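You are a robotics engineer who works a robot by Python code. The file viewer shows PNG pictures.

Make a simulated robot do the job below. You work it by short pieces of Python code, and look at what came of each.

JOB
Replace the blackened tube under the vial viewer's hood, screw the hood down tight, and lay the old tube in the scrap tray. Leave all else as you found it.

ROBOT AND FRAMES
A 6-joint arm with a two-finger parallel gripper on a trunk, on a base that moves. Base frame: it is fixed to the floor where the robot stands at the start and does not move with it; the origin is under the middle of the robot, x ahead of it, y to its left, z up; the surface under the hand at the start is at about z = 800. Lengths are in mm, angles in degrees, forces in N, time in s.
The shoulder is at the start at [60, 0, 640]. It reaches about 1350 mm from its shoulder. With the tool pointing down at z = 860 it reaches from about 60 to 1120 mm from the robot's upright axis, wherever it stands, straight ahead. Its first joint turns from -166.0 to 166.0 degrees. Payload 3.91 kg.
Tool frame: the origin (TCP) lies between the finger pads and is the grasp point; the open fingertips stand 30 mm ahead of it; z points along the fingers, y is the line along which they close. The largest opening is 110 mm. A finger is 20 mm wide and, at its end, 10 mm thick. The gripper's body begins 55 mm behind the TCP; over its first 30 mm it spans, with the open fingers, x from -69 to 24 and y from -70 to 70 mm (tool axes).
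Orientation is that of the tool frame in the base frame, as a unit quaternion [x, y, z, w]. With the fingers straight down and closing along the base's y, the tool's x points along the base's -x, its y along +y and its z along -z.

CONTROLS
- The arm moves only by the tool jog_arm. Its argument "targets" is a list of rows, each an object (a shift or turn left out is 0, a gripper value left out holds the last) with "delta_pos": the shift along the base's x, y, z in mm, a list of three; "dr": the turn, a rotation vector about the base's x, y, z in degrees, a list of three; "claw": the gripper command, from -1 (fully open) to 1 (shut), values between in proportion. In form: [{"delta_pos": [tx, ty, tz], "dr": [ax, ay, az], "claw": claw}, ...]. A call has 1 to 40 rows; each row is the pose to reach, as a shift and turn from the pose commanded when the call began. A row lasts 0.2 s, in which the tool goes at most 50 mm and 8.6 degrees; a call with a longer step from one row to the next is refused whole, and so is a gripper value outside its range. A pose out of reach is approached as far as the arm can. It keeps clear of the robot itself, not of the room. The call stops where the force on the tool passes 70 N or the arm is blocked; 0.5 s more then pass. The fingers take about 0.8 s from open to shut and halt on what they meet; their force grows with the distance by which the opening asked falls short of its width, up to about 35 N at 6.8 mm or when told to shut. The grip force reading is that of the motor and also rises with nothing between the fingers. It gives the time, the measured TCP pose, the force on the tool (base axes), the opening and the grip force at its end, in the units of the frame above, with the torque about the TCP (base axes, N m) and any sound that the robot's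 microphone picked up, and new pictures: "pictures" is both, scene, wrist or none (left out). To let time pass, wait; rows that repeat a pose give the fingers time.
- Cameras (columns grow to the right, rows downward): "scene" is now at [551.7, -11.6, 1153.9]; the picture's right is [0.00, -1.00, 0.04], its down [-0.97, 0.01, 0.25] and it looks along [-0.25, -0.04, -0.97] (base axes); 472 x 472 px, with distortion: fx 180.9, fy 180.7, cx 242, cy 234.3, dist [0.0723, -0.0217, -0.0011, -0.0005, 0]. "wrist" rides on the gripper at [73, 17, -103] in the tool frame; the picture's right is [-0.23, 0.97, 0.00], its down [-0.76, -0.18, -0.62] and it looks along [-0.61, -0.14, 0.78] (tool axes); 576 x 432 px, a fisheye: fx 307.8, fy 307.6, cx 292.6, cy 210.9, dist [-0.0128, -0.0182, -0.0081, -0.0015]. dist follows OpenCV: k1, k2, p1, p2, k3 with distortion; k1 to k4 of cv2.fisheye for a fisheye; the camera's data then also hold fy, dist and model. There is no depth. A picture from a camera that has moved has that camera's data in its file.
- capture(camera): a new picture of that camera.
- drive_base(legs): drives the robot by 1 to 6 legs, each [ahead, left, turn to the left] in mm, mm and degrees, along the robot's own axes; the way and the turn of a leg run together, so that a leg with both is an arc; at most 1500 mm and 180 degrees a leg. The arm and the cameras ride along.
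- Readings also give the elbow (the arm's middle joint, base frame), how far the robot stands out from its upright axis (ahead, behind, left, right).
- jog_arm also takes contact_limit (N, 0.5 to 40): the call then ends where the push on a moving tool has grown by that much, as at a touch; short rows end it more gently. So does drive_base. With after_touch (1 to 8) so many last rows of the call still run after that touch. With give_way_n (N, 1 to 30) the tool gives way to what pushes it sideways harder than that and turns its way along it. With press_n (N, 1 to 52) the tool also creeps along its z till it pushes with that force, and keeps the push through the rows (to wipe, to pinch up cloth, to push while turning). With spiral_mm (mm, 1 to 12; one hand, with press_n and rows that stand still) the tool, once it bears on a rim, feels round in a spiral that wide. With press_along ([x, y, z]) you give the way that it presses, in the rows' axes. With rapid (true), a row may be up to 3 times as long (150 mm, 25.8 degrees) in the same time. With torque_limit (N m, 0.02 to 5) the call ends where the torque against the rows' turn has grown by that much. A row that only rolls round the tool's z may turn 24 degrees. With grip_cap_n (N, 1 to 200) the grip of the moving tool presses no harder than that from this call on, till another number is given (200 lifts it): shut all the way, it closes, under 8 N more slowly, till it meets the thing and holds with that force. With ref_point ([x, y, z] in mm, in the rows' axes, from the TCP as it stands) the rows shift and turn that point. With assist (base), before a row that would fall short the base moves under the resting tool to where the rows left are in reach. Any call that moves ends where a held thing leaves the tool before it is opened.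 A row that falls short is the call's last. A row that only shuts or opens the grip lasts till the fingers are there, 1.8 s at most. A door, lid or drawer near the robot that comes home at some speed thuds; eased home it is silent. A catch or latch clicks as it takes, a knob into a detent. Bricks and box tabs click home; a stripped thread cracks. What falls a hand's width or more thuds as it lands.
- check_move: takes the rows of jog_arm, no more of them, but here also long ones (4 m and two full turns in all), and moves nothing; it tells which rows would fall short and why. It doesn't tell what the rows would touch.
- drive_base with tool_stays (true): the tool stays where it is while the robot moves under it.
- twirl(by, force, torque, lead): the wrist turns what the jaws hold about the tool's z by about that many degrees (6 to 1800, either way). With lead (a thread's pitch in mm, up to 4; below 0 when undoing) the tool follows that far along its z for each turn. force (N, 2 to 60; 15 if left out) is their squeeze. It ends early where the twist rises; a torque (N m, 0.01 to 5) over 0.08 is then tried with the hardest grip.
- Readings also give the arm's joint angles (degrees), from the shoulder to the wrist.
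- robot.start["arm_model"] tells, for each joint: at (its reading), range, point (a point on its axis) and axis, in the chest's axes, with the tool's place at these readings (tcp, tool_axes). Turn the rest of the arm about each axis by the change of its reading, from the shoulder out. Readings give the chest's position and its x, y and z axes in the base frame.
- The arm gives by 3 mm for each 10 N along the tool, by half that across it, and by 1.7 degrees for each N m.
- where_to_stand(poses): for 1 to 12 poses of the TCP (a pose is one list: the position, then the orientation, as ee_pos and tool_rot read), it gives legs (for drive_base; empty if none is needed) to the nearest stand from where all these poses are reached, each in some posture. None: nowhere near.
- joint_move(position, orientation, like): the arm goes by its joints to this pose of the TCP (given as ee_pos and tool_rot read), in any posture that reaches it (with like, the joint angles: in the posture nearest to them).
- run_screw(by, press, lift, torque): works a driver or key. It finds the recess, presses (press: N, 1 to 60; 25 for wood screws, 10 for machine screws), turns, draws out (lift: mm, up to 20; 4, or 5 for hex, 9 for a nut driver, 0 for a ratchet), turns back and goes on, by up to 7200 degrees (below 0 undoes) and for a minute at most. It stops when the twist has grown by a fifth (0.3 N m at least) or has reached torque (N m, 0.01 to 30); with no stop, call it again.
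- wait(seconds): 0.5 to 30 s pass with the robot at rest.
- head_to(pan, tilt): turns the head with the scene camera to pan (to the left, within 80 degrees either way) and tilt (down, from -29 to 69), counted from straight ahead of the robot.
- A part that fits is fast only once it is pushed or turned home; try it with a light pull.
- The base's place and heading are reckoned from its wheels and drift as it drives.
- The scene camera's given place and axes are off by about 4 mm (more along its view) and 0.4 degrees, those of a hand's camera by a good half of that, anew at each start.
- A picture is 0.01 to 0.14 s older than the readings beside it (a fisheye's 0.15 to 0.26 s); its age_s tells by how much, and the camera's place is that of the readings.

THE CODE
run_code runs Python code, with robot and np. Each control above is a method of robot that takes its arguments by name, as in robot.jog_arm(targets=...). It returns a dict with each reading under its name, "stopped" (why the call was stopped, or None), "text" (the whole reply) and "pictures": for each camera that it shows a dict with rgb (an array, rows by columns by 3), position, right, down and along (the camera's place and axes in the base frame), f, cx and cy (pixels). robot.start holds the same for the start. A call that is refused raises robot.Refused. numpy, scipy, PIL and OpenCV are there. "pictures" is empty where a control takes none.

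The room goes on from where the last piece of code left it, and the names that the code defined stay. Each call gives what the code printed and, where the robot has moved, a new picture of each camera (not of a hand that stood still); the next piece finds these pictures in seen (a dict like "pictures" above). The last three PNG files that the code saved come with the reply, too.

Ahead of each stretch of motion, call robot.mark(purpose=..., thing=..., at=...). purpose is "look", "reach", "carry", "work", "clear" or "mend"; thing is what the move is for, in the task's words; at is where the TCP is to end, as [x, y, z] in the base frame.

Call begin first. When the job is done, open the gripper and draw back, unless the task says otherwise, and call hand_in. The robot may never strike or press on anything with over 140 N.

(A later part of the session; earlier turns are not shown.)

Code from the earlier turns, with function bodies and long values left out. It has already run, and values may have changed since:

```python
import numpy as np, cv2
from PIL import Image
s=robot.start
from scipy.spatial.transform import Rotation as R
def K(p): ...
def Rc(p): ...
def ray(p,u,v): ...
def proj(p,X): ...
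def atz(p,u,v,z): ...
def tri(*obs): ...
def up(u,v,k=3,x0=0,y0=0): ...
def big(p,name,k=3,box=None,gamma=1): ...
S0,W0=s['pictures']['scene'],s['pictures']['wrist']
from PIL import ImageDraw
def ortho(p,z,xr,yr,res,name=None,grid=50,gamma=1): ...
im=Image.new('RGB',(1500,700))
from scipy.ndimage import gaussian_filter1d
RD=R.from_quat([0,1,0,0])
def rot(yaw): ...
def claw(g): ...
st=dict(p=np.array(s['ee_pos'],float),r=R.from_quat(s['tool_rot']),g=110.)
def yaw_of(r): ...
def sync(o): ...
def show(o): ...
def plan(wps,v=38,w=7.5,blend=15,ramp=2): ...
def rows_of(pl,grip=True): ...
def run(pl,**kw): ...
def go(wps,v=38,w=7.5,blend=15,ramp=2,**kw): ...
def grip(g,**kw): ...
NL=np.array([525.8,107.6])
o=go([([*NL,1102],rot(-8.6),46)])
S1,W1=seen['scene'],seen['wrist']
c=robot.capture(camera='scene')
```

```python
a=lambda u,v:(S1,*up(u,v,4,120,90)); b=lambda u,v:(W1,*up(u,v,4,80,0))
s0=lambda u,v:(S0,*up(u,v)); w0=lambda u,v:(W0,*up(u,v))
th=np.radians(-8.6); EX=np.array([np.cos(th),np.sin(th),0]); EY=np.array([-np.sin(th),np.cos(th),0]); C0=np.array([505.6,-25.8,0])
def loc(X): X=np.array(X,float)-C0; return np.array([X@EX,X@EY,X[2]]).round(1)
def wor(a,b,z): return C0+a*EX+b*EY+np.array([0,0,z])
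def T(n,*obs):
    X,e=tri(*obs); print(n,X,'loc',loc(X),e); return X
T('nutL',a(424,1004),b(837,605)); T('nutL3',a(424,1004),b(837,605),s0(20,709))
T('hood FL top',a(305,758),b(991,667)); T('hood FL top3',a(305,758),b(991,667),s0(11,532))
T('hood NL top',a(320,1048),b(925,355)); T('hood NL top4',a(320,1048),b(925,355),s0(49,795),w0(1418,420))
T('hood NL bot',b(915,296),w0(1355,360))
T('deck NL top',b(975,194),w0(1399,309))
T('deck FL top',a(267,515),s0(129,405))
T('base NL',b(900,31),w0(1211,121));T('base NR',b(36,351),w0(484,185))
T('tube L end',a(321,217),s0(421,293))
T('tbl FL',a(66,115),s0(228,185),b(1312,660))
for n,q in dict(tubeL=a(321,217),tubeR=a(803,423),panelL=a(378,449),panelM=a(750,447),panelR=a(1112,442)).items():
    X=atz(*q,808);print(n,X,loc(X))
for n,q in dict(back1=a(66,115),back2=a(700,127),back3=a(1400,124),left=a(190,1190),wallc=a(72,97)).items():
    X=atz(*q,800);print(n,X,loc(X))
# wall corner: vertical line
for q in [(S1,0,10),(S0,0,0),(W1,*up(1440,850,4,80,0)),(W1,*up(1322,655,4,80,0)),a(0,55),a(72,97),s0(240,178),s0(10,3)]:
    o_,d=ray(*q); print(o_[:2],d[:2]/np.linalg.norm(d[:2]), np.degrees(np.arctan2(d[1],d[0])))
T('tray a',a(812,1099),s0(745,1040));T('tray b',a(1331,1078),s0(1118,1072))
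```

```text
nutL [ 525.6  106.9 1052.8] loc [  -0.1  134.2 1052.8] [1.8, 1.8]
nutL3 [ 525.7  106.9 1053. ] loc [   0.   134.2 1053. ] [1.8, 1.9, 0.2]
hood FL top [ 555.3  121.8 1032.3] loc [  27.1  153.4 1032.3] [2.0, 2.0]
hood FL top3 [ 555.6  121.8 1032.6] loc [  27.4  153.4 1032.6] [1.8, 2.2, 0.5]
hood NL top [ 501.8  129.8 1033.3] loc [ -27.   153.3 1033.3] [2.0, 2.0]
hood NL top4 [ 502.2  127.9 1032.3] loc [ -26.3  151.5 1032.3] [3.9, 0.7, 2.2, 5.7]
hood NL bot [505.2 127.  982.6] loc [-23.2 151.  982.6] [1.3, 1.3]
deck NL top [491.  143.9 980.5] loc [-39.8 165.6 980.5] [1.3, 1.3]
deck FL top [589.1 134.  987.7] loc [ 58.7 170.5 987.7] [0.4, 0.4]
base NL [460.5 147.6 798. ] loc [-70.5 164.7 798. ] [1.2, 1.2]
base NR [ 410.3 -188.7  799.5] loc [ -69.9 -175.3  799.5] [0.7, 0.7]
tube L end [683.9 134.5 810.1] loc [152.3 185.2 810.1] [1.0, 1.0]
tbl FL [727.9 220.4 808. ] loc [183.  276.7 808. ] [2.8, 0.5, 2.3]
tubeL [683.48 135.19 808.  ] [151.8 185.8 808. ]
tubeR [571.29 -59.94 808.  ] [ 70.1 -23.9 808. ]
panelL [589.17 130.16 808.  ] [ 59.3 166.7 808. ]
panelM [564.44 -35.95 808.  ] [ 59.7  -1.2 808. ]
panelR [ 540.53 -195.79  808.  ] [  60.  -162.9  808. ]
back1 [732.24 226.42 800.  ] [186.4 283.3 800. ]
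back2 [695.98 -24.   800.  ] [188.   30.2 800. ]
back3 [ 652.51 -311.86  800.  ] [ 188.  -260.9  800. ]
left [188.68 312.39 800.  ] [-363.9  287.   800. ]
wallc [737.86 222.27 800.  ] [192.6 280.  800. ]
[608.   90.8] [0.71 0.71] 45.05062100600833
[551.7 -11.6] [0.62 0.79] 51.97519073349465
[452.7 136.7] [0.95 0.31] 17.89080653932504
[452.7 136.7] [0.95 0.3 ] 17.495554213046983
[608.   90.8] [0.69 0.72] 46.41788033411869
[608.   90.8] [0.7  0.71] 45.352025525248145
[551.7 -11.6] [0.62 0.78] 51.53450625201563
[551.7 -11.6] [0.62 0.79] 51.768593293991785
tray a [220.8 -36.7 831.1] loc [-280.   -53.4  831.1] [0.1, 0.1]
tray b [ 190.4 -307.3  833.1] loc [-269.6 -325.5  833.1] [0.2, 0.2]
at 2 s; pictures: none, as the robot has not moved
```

```python
def toolpose(o): return np.array(o['ee_pos'],float),R.from_quat(o['tool_rot'])
O0,O1=s,o
def tray_(q,o,axis,val):
    p,r=toolpose(o); c,d=ray(*q); c=r.inv().apply(c-p); d=r.inv().apply(d); return (c+d*(val-c[axis])/d[axis]).round(1)
for n,q,oo in [('S1 L',a(201,1138),O1),('S1 R',a(636,1120),O1),('S0 L',s0(273,1138),O0),('S0 R',s0(1051,1106),O0),('S0 L far',s0(297,1233),O0),('S0 R far',s0(1038,1202),O0),
   ('W1 R',b(629,638),O1),('W1 L',b(997,562),O1),('W1 R far',b(677,757),O1),('W0 R',w0(547,519),O0),('W0 L',w0(1177,386),O0),('W0 R far',w0(588,600),O0),('W0 L far',w0(1181,482),O0)]:
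    print(n,tray_(q,oo,2,30))
for n,uv in dict(rail1=(101,281),rail2=(473,223)).items(): print(n,tray_((W1,*uv),O1,2,-55))
for n,uv in dict(rail3=(83,325),rail4=(503,280),teal1=(66,395),teal2=(536,375)).items(): print(n,[tray_((W1,*uv),O1,0,x) for x in (15,20,24)])
for p,oo in ((S0,O0),(S1,O1),(W0,O0),(W1,O1)):
    P,r=toolpose(oo); print(r.inv().apply(p['position']-P), r.inv().apply(Rc(p)).round(4).tolist())
big(S1,'a.png',8,(120,290,330,472),.6);big(W1,'b.png',3,None,.6)
```

```text
S1 L [-6.7 26.5 30. ]
S1 R [ -6.4 -21.9  30. ]
S0 L [-5.5 58.9 30. ]
S0 R [ -5.4 -54.6  30. ]
S0 L far [12.6 58.7 30. ]
S0 R far [ 13.3 -54.9  30. ]
W1 R [  8.8 -23.9  30. ]
W1 L [ 8.5 22.  30. ]
W1 R far [ -9.8 -23.5  30. ]
W0 R [ 10.3 -58.4  30. ]
W0 L [10.5 50.4 30. ]
W0 R far [ -8.  -58.1  30. ]
W0 L far [-7.5 49.9 30. ]
rail1 [ 23.5 -51.3 -55. ]
rail2 [ 23.7  51.3 -55. ]
rail3 [array([ 15. , -62.9, -66.1]), array([ 20. , -55.8, -69.2]), array([ 24. , -50.2, -71.6])]
rail4 [array([ 15. ,  56.5, -67.2]), array([ 20. ,  53.3, -70.2]), array([ 24. ,  50.8, -72.6])]
teal1 [array([ 15. , -60.2, -92.3]), array([ 20. , -53.4, -93.2]), array([ 24. , -47.9, -93.9])]
teal2 [array([ 15. ,  55.5, -93. ]), array([ 20. ,  52.5, -93.8]), array([ 24. ,  50. , -94.4])]
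[-85.6  -3.1 -35.8] [[-0.0001, -0.9993, -0.0377], [0.9686, 0.0093, -0.2483], [0.2485, -0.0365, 0.968]]
[-86.85  -2.75 -36.15] [[0.0015, -0.9992, -0.0392], [0.9692, 0.011, -0.2462], [0.2465, -0.0376, 0.9684]]
[  75.1   16.8 -102.8] [[-0.2275, 0.9738, 0.0015], [-0.7615, -0.1769, -0.6235], [-0.607, -0.143, 0.7817]]
[  73.6    19.9  -102.31] [[-0.2285, 0.9736, 0.0019], [-0.7602, -0.1773, -0.6251], [-0.6082, -0.1442, 0.7806]]
at 2 s; pictures: a.png, b.png
```

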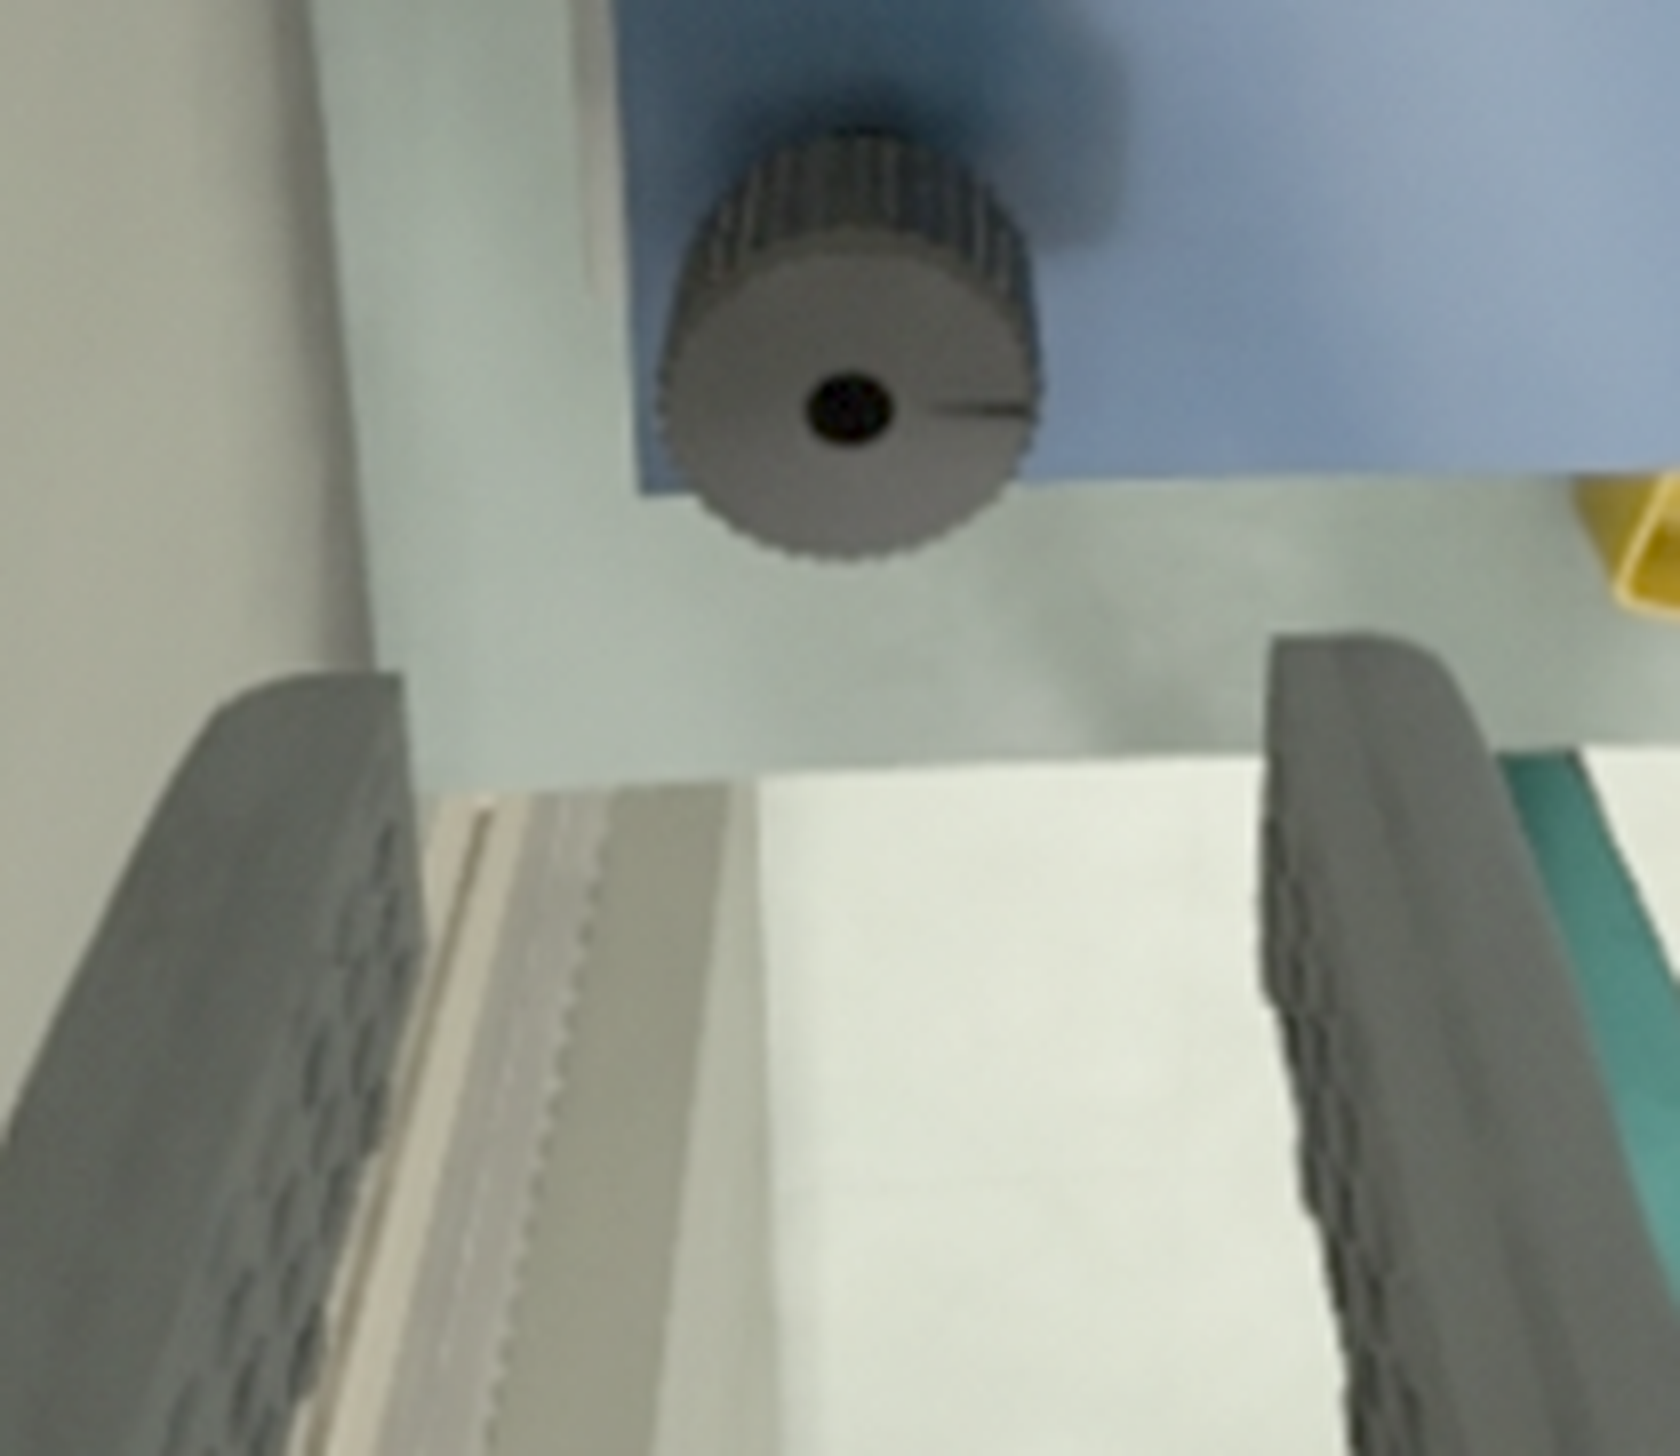

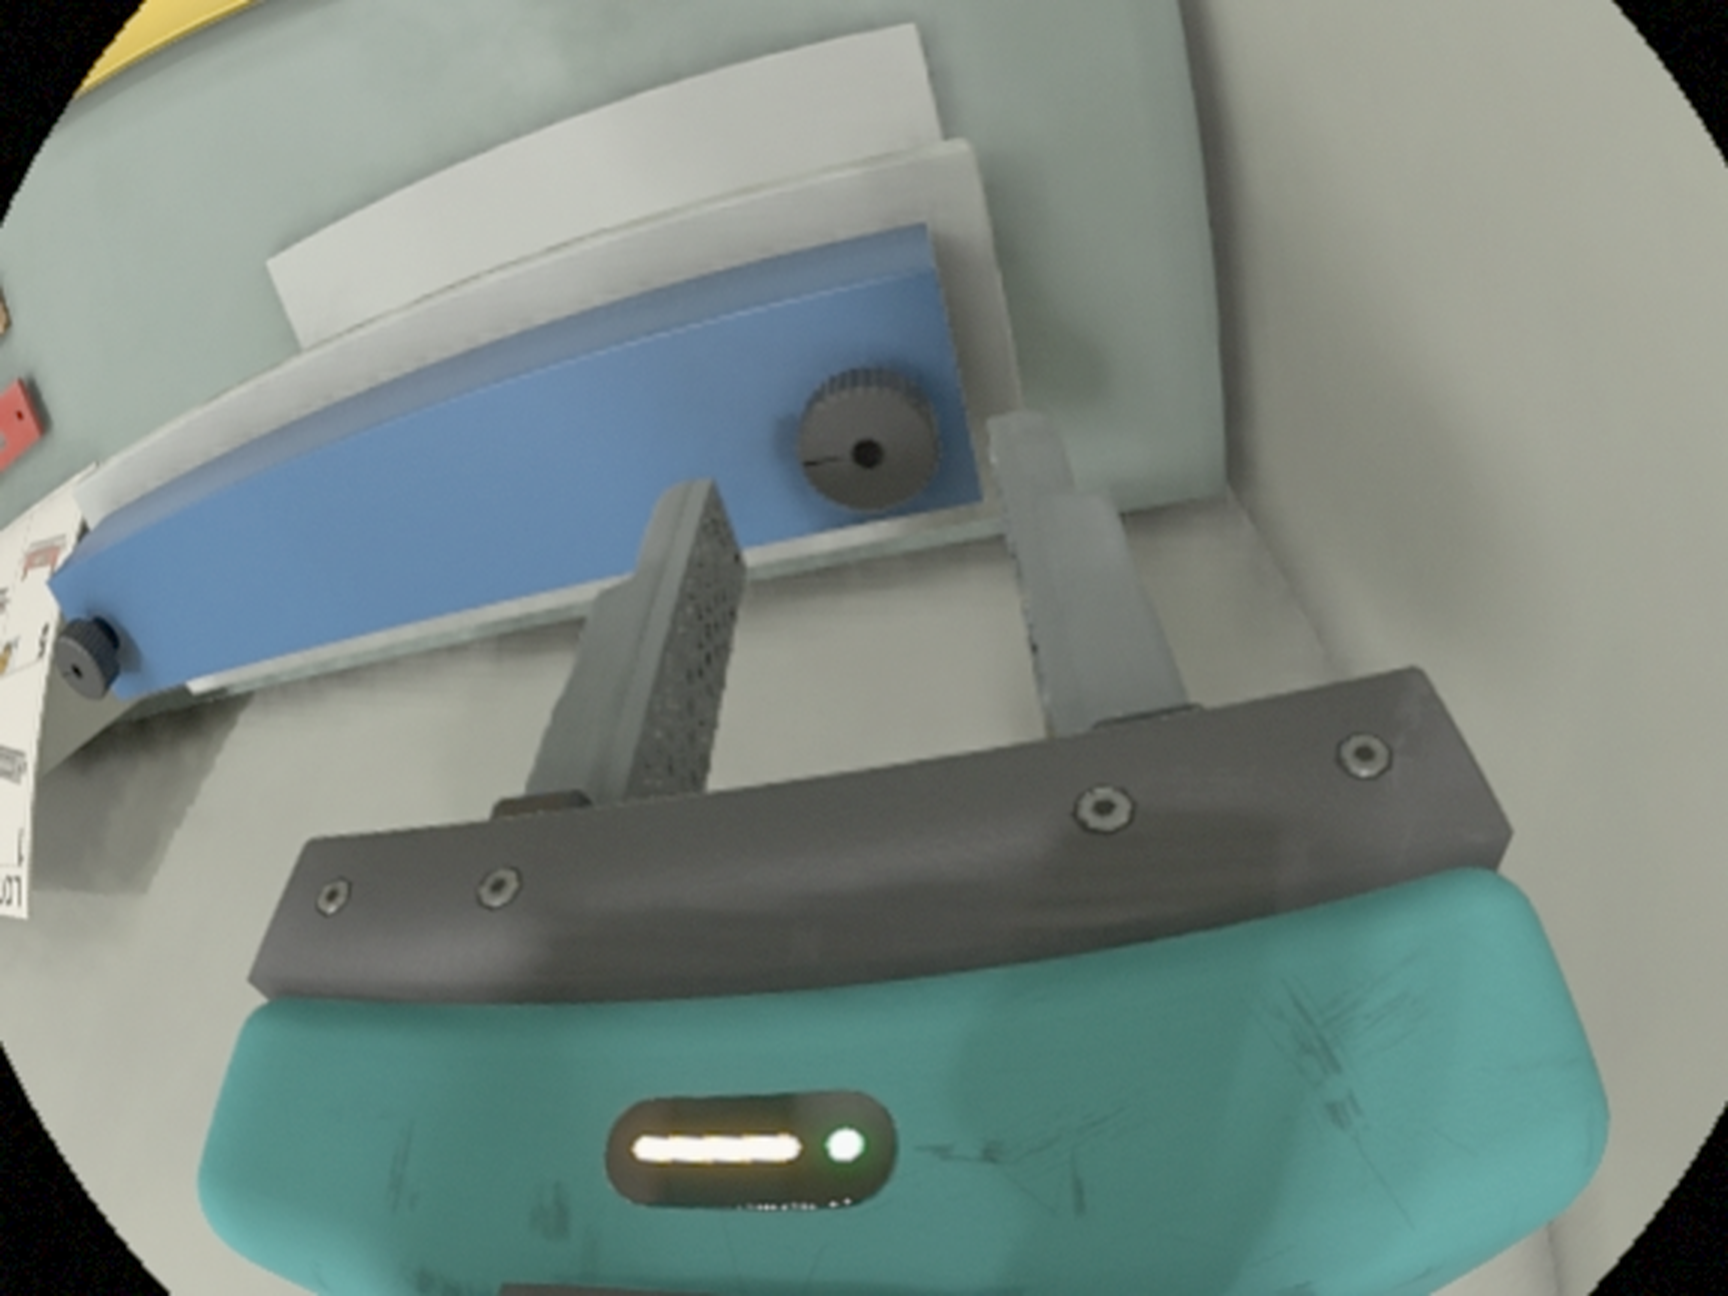

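```python
from scipy.optimize import least_squares
FR={}; OBS=[]; FOBS=[]
def frame(name,o,S,W,cmd=None,grp=0): FR[name]=dict(o=o,S=S,W=W,cmd=None if cmd is None else np.array(cmd,float),grp=grp)
frame(0,O0,S0,W0,s['ee_pos']); frame(1,O1,S1,W1,st['p'])
def key(p):
    for n,f in FR.items():
        for c in 'SW':
            if f[c] is p: return n,c
def add(name,*qs,sig=.5):
    for q in qs: OBS.append((name,*key(q[0]),q[1],q[2],sig))
add('nutL',a(424,1004),b(837,605),s0(20,709),sig=.3); add('nutR',s0(1410,883),w0(340,622),(W1,*up(77,671)))
add('hFL',a(305,758),b(991,667),s0(11,532)); add('hNL',a(320,1048),b(925,355),s0(49,795),w0(1418,420))
add('hNR',s0(1341,944),w0(289,508),(W1,*up(48,581)),sig=.8)
add('hNLb',b(915,296),w0(1355,360)); add('dNL',b(975,194),w0(1399,309),sig=1); add('dFL',a(267,515),s0(129,405),sig=1)
add('bNL',b(900,31),w0(1211,121)); add('bNR',b(36,351),w0(484,185))
add('tubeL',a(321,217),s0(421,293),sig=1); add('tFL',a(66,115),s0(228,185),b(1312,660),sig=.8)
add('trA',a(812,1099),s0(745,1040),sig=.7); add('trB',a(1331,1078),s0(1118,1072),sig=.7)
# finger corners: cam,u,v,sign x,y
FOBS=[('S',*up(402,675,8,120,290),-1,22.9),('S',*up(1272,637,8,120,290),-1,-22.9),('S',*up(426,945,8,120,290),1,22.9),('S',*up(1258,900,8,120,290),1,-22.9),
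('S',*up(273,1138),-1,55),('S',*up(1051,1106),-1,-55),('S',*up(297,1233),1,55),('S',*up(1038,1202),1,-55),
('W',*b(629,638)[1:],1,-22.9),('W',*b(997,562)[1:],1,22.9),('W',*b(677,757)[1:],-1,-22.9),('W',*up(547,519),1,-55),('W',*up(1177,386),1,55),('W',*up(588,600),-1,-55),('W',*up(1181,482),-1,55)]
NOM={'S':(np.array([-86.8,-3.3,-36.2]),R.from_matrix(RD.inv().apply(Rc(S0)).T)),'W':(np.array([73,17,-103.]),R.from_matrix(RD.inv().apply(Rc(W0)).T))}
INTR={'S':S0,'W':W0}
def mk(c,t,r,P=np.zeros(3),Q=R.identity(),rgb=None):
    M=(Q*r).as_matrix(); d={k:INTR[c][k] for k in('f','fy','cx','cy','dist','model')}
    d.update(position=P+Q.apply(t),right=M[:,0],down=M[:,1],along=M[:,2],rgb=rgb); return d
def meas_pose(o,S,W):
    P,Q=toolpose(o); Qs=[Q]+[R.from_matrix(Rc(p).T)*NOM[c][1].inv() for c,p in(('S',S),('W',W))]
    Q=R.concatenate(Qs).mean()
    return np.mean([P]+[p['position']-Q.apply(NOM[c][0]) for c,p in(('S',S),('W',W))],0),Q
PT={};CAL={}
def BA(verbose=True):
    fn=list(FR);pn=sorted({o_[0] for o_ in OBS}); mp={n:meas_pose(FR[n]['o'],FR[n]['S'],FR[n]['W']) for n in fn}
    gs=sorted({f['grp'] for f in FR.values()})
    x0=np.r_[np.zeros(12),9.2,np.zeros(3*len(gs)),np.zeros(6*len(fn)),np.concatenate([PT[n] if n in PT else tri(*[(FR[q[1]][q[2]],q[3],q[4]) for q in OBS if q[0]==n])[0] for n in pn])]
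    i1=13+3*len(gs);i2=i1+6*len(fn)
    grp={}
    for j,q in enumerate(OBS): grp.setdefault((q[1],q[2]),[]).append(j)
    UV=np.array([q[3:5] for q in OBS]);SG=np.array([q[5] for q in OBS]);PI=np.array([pn.index(q[0]) for q in OBS])
    def unpack(x):
        cal={c:(NOM[c][0]+x[6*i:6*i+3],R.from_rotvec(np.radians(x[6*i+3:6*i+6]))*NOM[c][1]) for i,c in enumerate('SW')}
        po={n:(mp[n][0]+x[i1+6*i:i1+6*i+3],R.from_rotvec(np.radians(x[i1+6*i+3:i1+6*i+6]))*mp[n][1]) for i,n in enumerate(fn)}
        return cal,po,x[i2:].reshape(-1,3)
    def res(x):
        cal,po,X=unpack(x); ro=np.zeros((len(OBS),2))
        for (n,c),js in grp.items(): ro[js]=(proj(mk(c,*cal[c],*po[n]),X[PI[js]])-UV[js])/SG[js,None]
        r=[ro.ravel(),x[0:3]/3,x[3:6]/.4,x[6:9]/2,x[9:12]/.3,[(x[12]-9.5)/1],x[13:i1]/5]
        for i,n in enumerate(fn):
            r+= [x[i1+6*i:i1+6*i+3]/.7,x[i1+6*i+3:i1+6*i+6]/.1]
            if FR[n]['cmd'] is not None: g=gs.index(FR[n]['grp']); r.append((po[n][0]-FR[n]['cmd']-x[13+3*g:16+3*g])/.6)
        for c in 'SW':
            F=[f for f in FOBS if f[0]==c]; r.append(((proj(mk(c,*cal[c]),[[f[3]*x[12],f[4],30] for f in F])-np.array([f[1:3] for f in F]))/.8).ravel())
        return np.concatenate(r)
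    sol=least_squares(res,x0,loss='soft_l1',f_scale=2); cal,po,X=unpack(sol.x)
    CAL.update(cal); PT.update(dict(zip(pn,X))); CAL['off']={g:sol.x[13+3*i:16+3*i] for i,g in enumerate(gs)}
    for n in fn:
        FR[n]['pose']=po[n]
        for c in 'SW': FR[n][c.lower()]=mk(c,*cal[c],*po[n],rgb=FR[n][c]['rgb'])
    rr=res(sol.x)[:2*len(OBS)].reshape(-1,2)*SG[:,None]
    print('cal',sol.x[:13],'off',CAL['off'],'rms px %.2f'%np.sqrt((rr**2).mean()),[(q[:3],e.round(1).tolist()) for q,e in zip(OBS,rr) if np.abs(e).max()>1.5])
    if verbose:
        for n in fn[-3:]: print(n,po[n][0],'cmd',FR[n]['cmd'],'read',mp[n][0],'yaw %.2f'%yaw_of(po[n][1]))
        for n in pn: print(n,PT[n],loc(PT[n]))
BA()
```

```text
cal [ 0.24 -2.48  2.51 -0.21 -0.03  0.22  1.93  3.67 -2.25 -0.18  0.12 -0.09
  9.16] off {0: array([-2.18, -0.18,  0.07])} rms px 0.29 []
0 [ 464.77   -7.66 1117.71] cmd [ 466.1   -8.5 1118.1] read [ 465.    -8.5 1117.9] yaw 0.06
1 [ 522.71  106.39 1102.53] cmd [ 525.8  107.6 1102. ] read [ 522.44  107.23 1102.35] yaw -8.47
bNL [457.51 150.31 810.18] [-73.9 166.9 810.2]
bNR [ 409.03 -177.81  811.68] [ -72.8 -164.7  811.7]
dFL [588.96 131.23 987.63] [ 58.9 167.7 987.6]
dNL [487.67 146.27 988.2 ] [-43.5 167.5 988.2]
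hFL [ 555.91  121.51 1030.35] [  27.7  153.2 1030.3]
hNL [ 501.49  129.71 1030.67] [ -27.3  153.1 1030.7]
hNLb [501.61 129.81 990.28] [-27.2 153.3 990.3]
hNR [ 456.83 -170.54 1032.37] [ -26.6 -150.4 1032.4]
nutL [ 525.95  106.28 1050.69] [   0.4  133.6 1050.7]
nutR [ 486.04 -156.62 1051.31] [   0.2 -132.3 1051.3]
tFL [731.27 223.15 800.64] [185.9 279.9 800.6]
trA [222.88 -35.85 830.64] [-278.   -52.2  830.6]
trB [ 193.17 -303.19  832.74] [-267.4 -321.   832.7]
tubeL [682.06 131.5  814.2 ] [151.  181.9 814.2]
at 2 s; pictures: none, as the robot has not moved
```

```python
st['p']=np.array([523.2,106.9,1102.2])
for f in FR.values(): f['cmd']=f['cmd']+np.array([-2.6,-.7,.2])
c=FR[1]['s']
print('dia',np.linalg.norm(atz(c,*up(657,400,8,120,290),1050)-atz(c,*up(1043,385,8,120,290),1050)),'hole',np.linalg.norm(atz(c,*up(806,410,8,120,290),1051)-atz(c,*up(894,408,8,120,290),1051)))
NL=np.array([526,106.3])
o=go([([*NL,1065],None,40)],v=14)
```

```text
dia 27.003582857271642 hole 6.105208298697222
{'stopped': None, 'time': 4.7, 'ee_pos': [527.2, 108.2, 1067.2], 'wrist_force': [0.0, 0.3, 0.3], 'wrist_torque': [0.01, 0.02, -0.02], 'finger_gap': 39.6, 'grasp_force': 0.0, 'joint angles': [-12.8, -11.3, 0.0, 101.7, 0.2, 89.6, 21.3]} yaw -8.5 z [-0.002, 0.004, -1.0]
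   > joints allow a turn about the tool's z of: [150.0, -190.0]
at 5 s; pictures: scene, wrist
```

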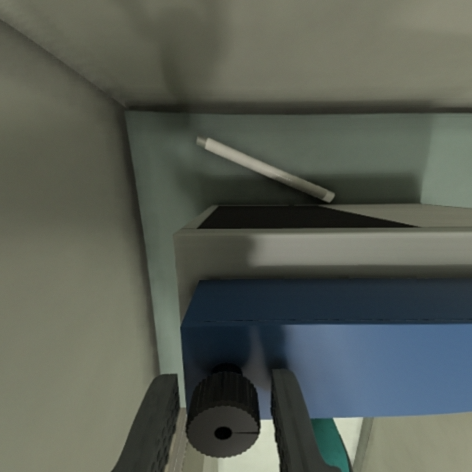

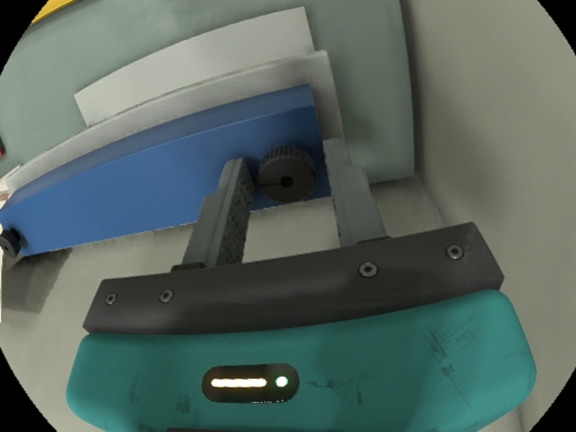

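```python
def snap(n,cmd=True,grp=None):
    global G_
    if grp is not None: G_=grp
    frame(n,st['o'],seen['scene'],seen['wrist'],st['p'] if cmd else None,G_); f=FR[n]
    f['pose']=meas_pose(f['o'],f['S'],f['W'])
    for c in 'SW': f[c.lower()]=mk(c,*CAL[c],*f['pose'],rgb=f[c]['rgb'])
    print('frame',n,'read',f['pose'][0],'cmd',st['p'],'yaw %.1f'%yaw_of(f['pose'][1]))
    return f['S'],f['W']
G_=0
def blob(p,u,v,r=9,dark=True):
    g=p['rgb'].astype(float).mean(2); u0,v0=int(round(u)),int(round(v)); w=g[v0-r:v0+r+1,u0-r:u0+r+1]
    yy,xx=np.mgrid[-r:r+1,-r:r+1]; m=xx**2+yy**2<=r*r
    if not dark: w=-w
    hi=np.median(w[m&(xx**2+yy**2>(r-1.5)**2)]); lo=np.percentile(w[m],5); wt=np.clip(((hi-w)/(hi-lo)-.3)/.4,0,1)*m
    return p,u0+(wt*xx).sum()/wt.sum(),v0+(wt*yy).sum()/wt.sum()
def ttri(qs,qw): return tri((mk('S',*CAL['S']),*qs[-2:]),(mk('W',*CAL['W']),*qw[-2:]))
def pair(name,A,boxA,B,boxB,k=6,gamma=.6):
    ims=[]
    for p,bx in((A,boxA),(B,boxB)):
        im=Image.fromarray((255*(p['rgb']/255.)**gamma).astype(np.uint8)).crop(bx); ims.append(im.resize((im.width*k,im.height*k),Image.LANCZOS))
    im=Image.new('RGB',(ims[0].width+ims[1].width,max(i.height for i in ims))); im.paste(ims[0],(0,0)); im.paste(ims[1],(ims[0].width,0)); im.save(name)
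S2,W2=snap(2)
q1,q2=blob(S2,223,433,12),blob(W2,287,182,10); print(q1[1:],q2[1:],ttri(q1,q2))
add('nutL',q1,q2,sig=.3)
pair('a.png',S2,(160,270,300,472),W2,(210,40,350,240))
```

```text
frame 2 read [ 526.68  107.47 1066.19] cmd [ 526.   106.3 1065. ] yaw -8.5
(np.float64(222.62809560376272), np.float64(432.6949030524093)) (np.float64(286.1162960262486), np.float64(181.41049945315348)) (array([-0.3,  0. , 15.1]), [0.2, 0.2])
at 5 s; pictures: a.png
```

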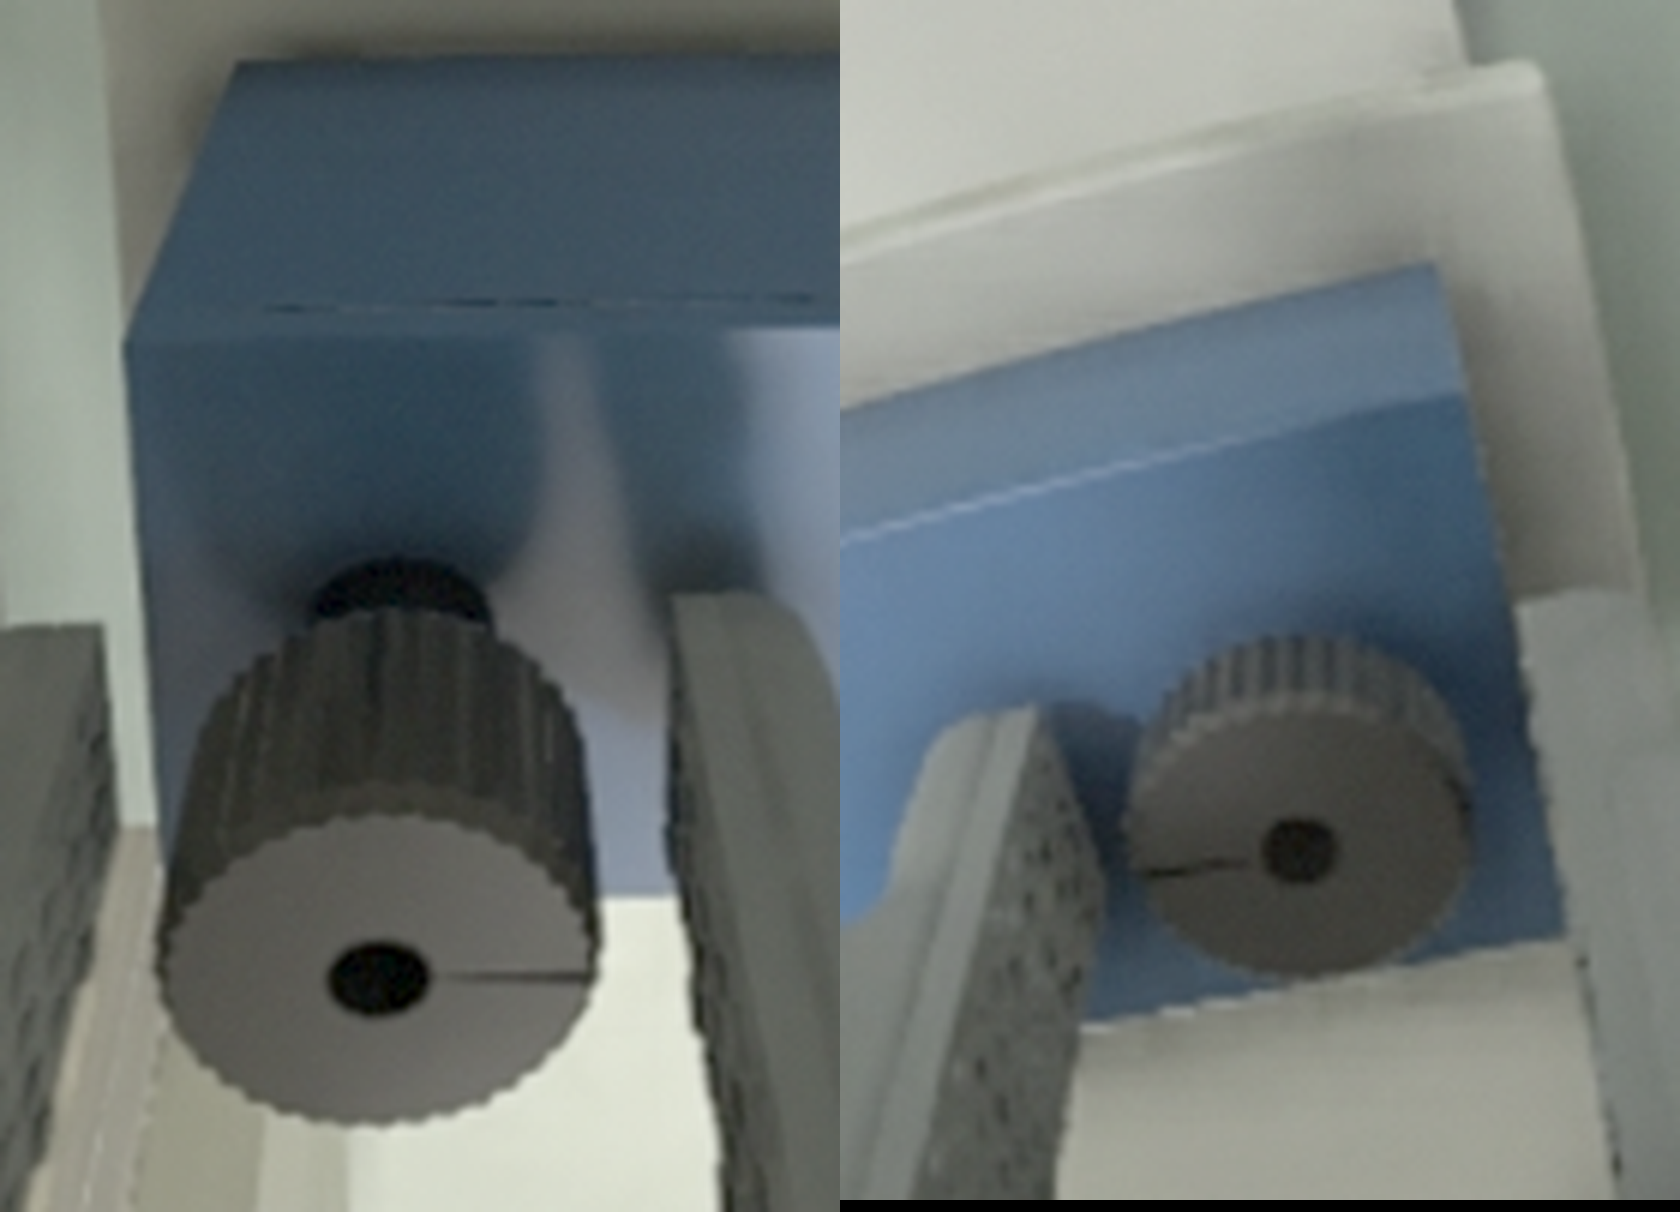

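```python
add('hFL',(S2,*up(126,342,6,160,270)),(W2,*up(1566-840,936,6,210,40))); add('hNL',(W2,*up(1463-840,392,6,210,40))); add('hNLb',(W2,*up(1437-840,262,6,210,40)))
add('hFLb',(S2,*up(238,62,6,160,270)),a(344,667))
robot.mark(purpose='work',thing="undo the hood's left thumb nut",at=[*NL,1070])
o=robot.twirl(by=-720,force=30,lead=-1); st['o']=o; show(o)
```

```text
{'stopped': None, 'time': 37.7, 'ee_pos': [526.6, 105.9, 1068.8], 'wrist_force': [0.7, 0.3, 0.8], 'wrist_torque': [-0.01, 0.01, 0.01], 'finger_gap': 42.0, 'grasp_force': 0.0, 'joint angles': [-13.1, -11.3, 0.0, 101.4, -0.2, 89.8, 21.3]} yaw -8.3 z [-0.0, -0.004, -1.0]
   > mean force: [-0.12, -0.12, -1.38]
   > fingers rolled: -720.0
   > strokes: 6
at 38 s; pictures: scene, wrist
```

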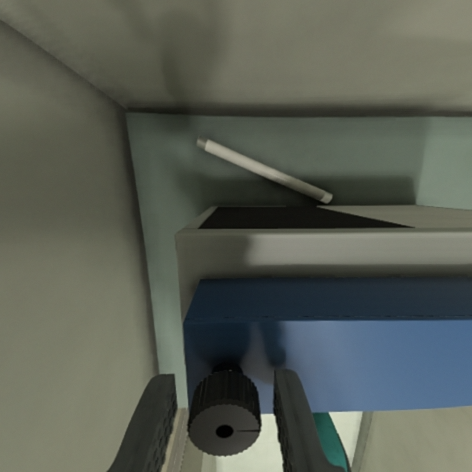

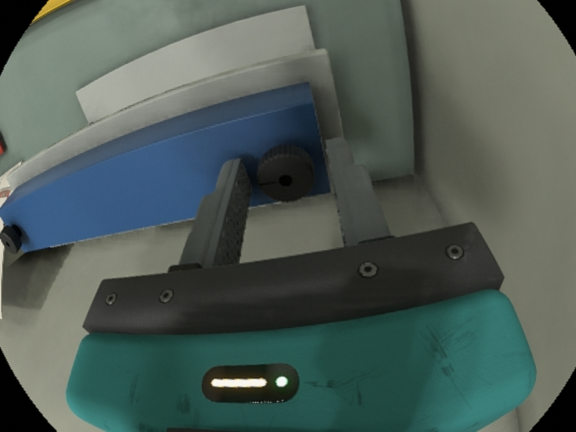

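```python
st['p']=st['p']+[0,0,2]; st['g']=42
S3,W3=snap(3,grp=1)
q1,q2=blob(S3,224,431,12),blob(W3,286,181,10); print(q1[1:],q2[1:],ttri(q1,q2))
print('hood corner before',ttri(up(126,342,6,160,270),up(1566-840,936,6,210,40)))
pair('a.png',S3,(160,270,300,472),W3,(210,40,350,240))
```

```text
frame 3 read [ 526.56  106.8  1068.18] cmd [ 526.   106.3 1067. ] yaw -8.3
(np.float64(223.98976996878974), np.float64(430.97279216275575)) (np.float64(285.1273359100741), np.float64(180.14510123754476)) (array([ 0.1, -0.4, 15.8]), [0.2, 0.2])
hood corner before (array([-27.7,  18.9,  35.2]), [0.1, 0.1])
at 38 s; pictures: a.png
```

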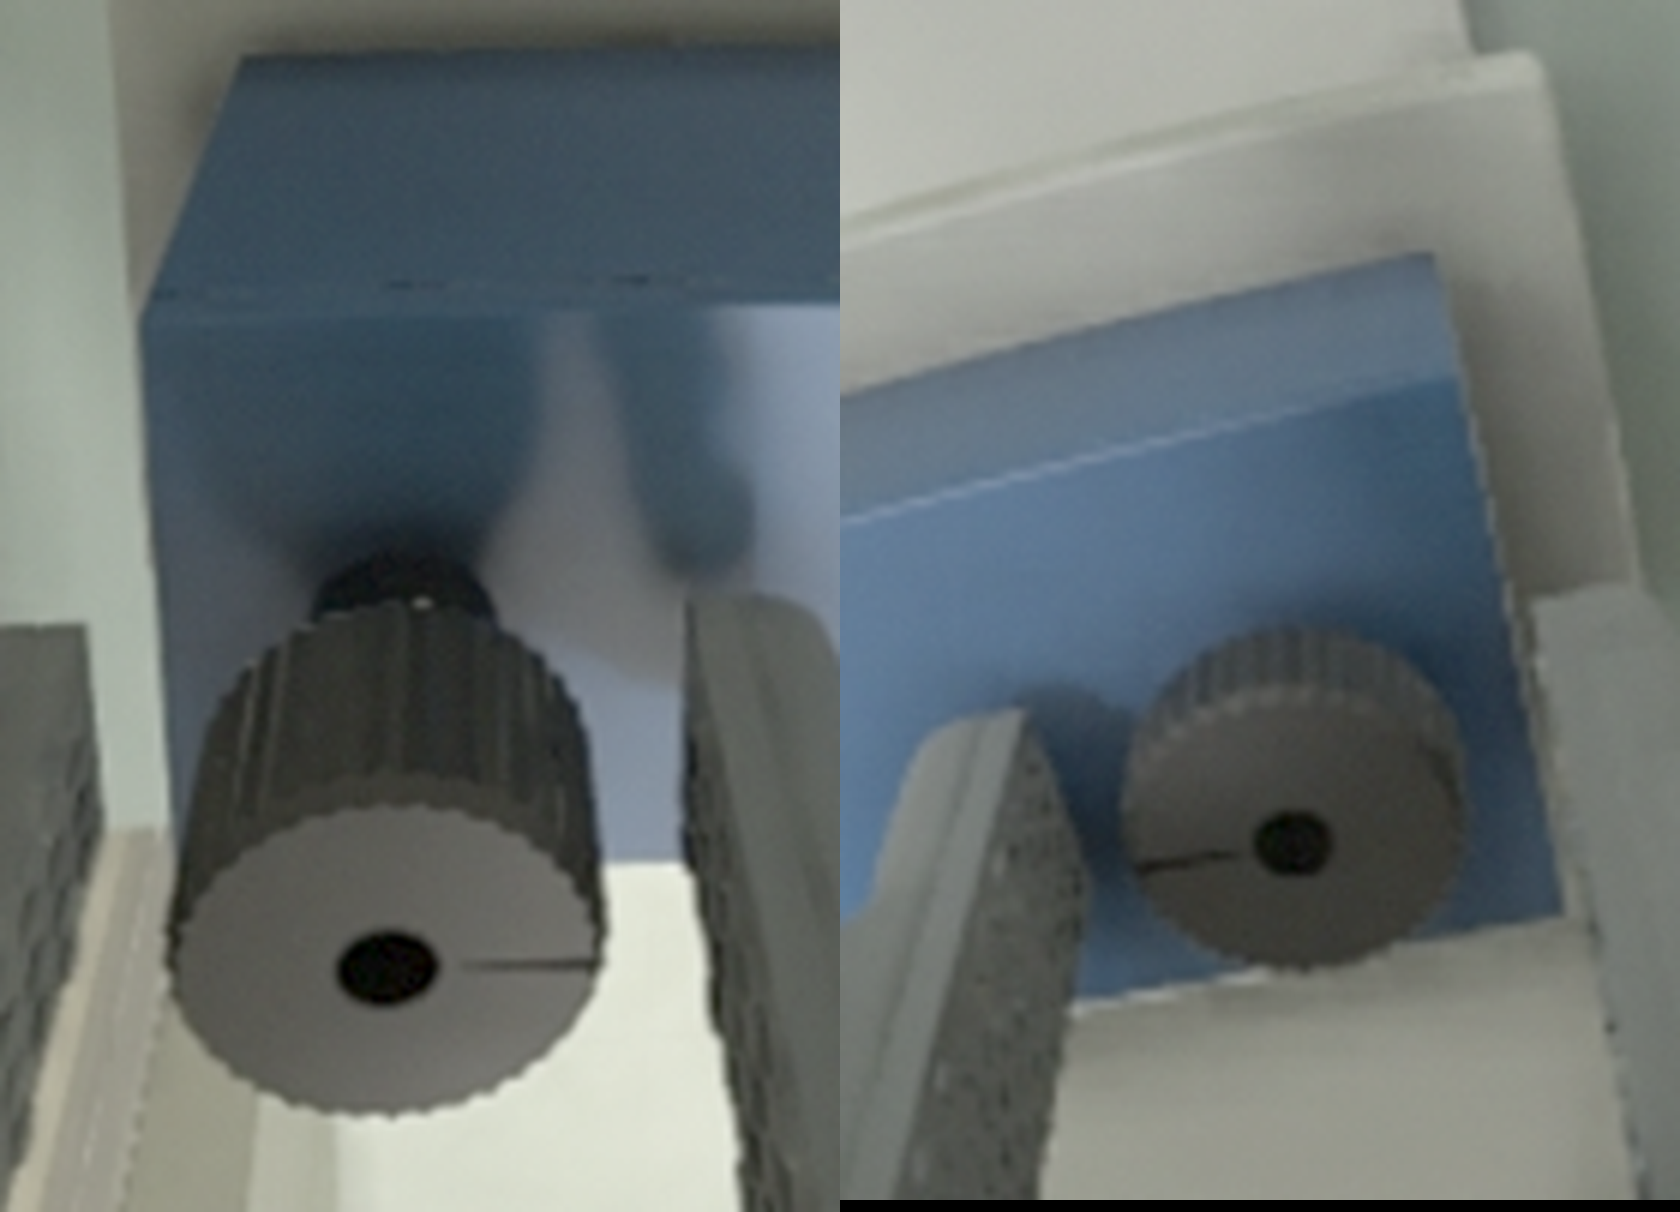

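```python
print('hood corner now',ttri(up(140,320,6,160,270),up(1562-840,914,6,210,40)))
o=robot.twirl(by=-1800,force=25,lead=-1); st['o']=o; show(o)
```

```text
hood corner now (array([-27.1,  18.8,  38. ]), [0.1, 0.1])
{'stopped': 'it has come off its thread and is still held', 'time': 76.5, 'ee_pos': [527.2, 107.4, 1075.6], 'wrist_force': [0.9, 0.5, 0.8], 'wrist_torque': [0.02, -0.01, -0.04], 'finger_gap': 26.9, 'grasp_force': 21.0, 'joint angles': [-13.0, -11.3, 0.0, 100.7, -0.1, 90.5, -149.9]} yaw 163.0 z [0.0, 0.0, -1.0]
   > fingers rolled: -890.0
   > strokes: 6
   > stopped: it has come off its thread and is still held
at 77 s; pictures: scene, wrist
```

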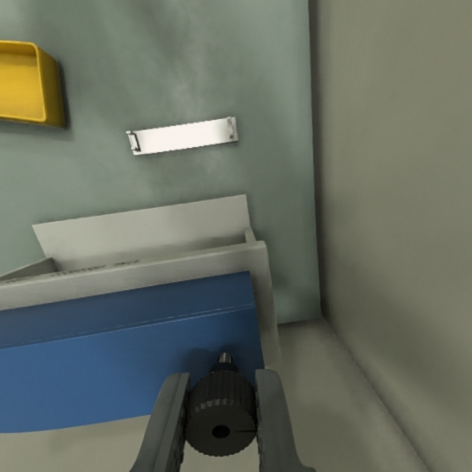

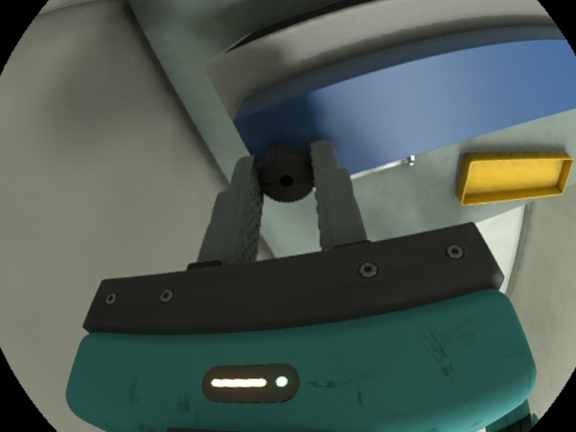

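```python
S4,W4=snap(4,cmd=False)
st['p'],st['r']=FR[4]['pose']; st['p']=np.array([526.4,106.8,st['p'][2]]); st['r']=rot(yaw_of(st['r'])); st['g']=22
q1,q2=blob(S4,220,431,12),blob(W4,286,181,10); print(q1[1:],q2[1:],ttri(q1,q2))
pair('a.png',S4,(160,270,300,472),S4,(110,90,250,260))
def lortho(p,z,ar,br,res,name=None,grid=50,gamma=1):
    A=np.arange(ar[1],ar[0],-res); B=np.arange(br[1],br[0],-res); BB,AA=np.meshgrid(B,A)
    X=C0+AA.ravel()[:,None]*EX+BB.ravel()[:,None]*EY+np.array([0,0,z]); uv=proj(p,X).astype(np.float32)
    a_=cv2.remap(p['rgb'],uv[:,0].reshape(AA.shape),uv[:,1].reshape(AA.shape),cv2.INTER_CUBIC)
    im=Image.fromarray((255*(a_/255.)**gamma).astype(np.uint8)); d=ImageDraw.Draw(im,'RGBA')
    if grid:
        for x in np.arange(np.ceil(ar[0]/grid)*grid,ar[1],grid):
            r=(ar[1]-x)/res; d.line([(0,r),(im.width,r)],fill=(255,0,0,70)); d.text((2,r),str(int(x)),fill=(255,255,0,255))
        for y in np.arange(np.ceil(br[0]/grid)*grid,br[1],grid):
            c=(br[1]-y)/res; d.line([(c,0),(c,im.height)],fill=(255,0,0,70)); d.text((c,2),str(int(y)),fill=(255,255,0,255))
    if name: im.save(name)
    return im
lortho(FR[4]['s'],801,(-400,220),(-400,320),.55,'b.png',gamma=.8)
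big(W4,'c.png',3,None,.7)
```

```text
frame 4 read [ 526.4   107.03 1075.66] cmd [ 526.   106.3 1067. ] yaw 162.9
(np.float64(220.42628583700204), np.float64(431.2208382547693)) (np.float64(285.8596191726855), np.float64(180.543007222587)) (array([-0.1,  0.4, 15.5]), [0.3, 0.3])
at 77 s; pictures: a.png, b.png, c.png
```

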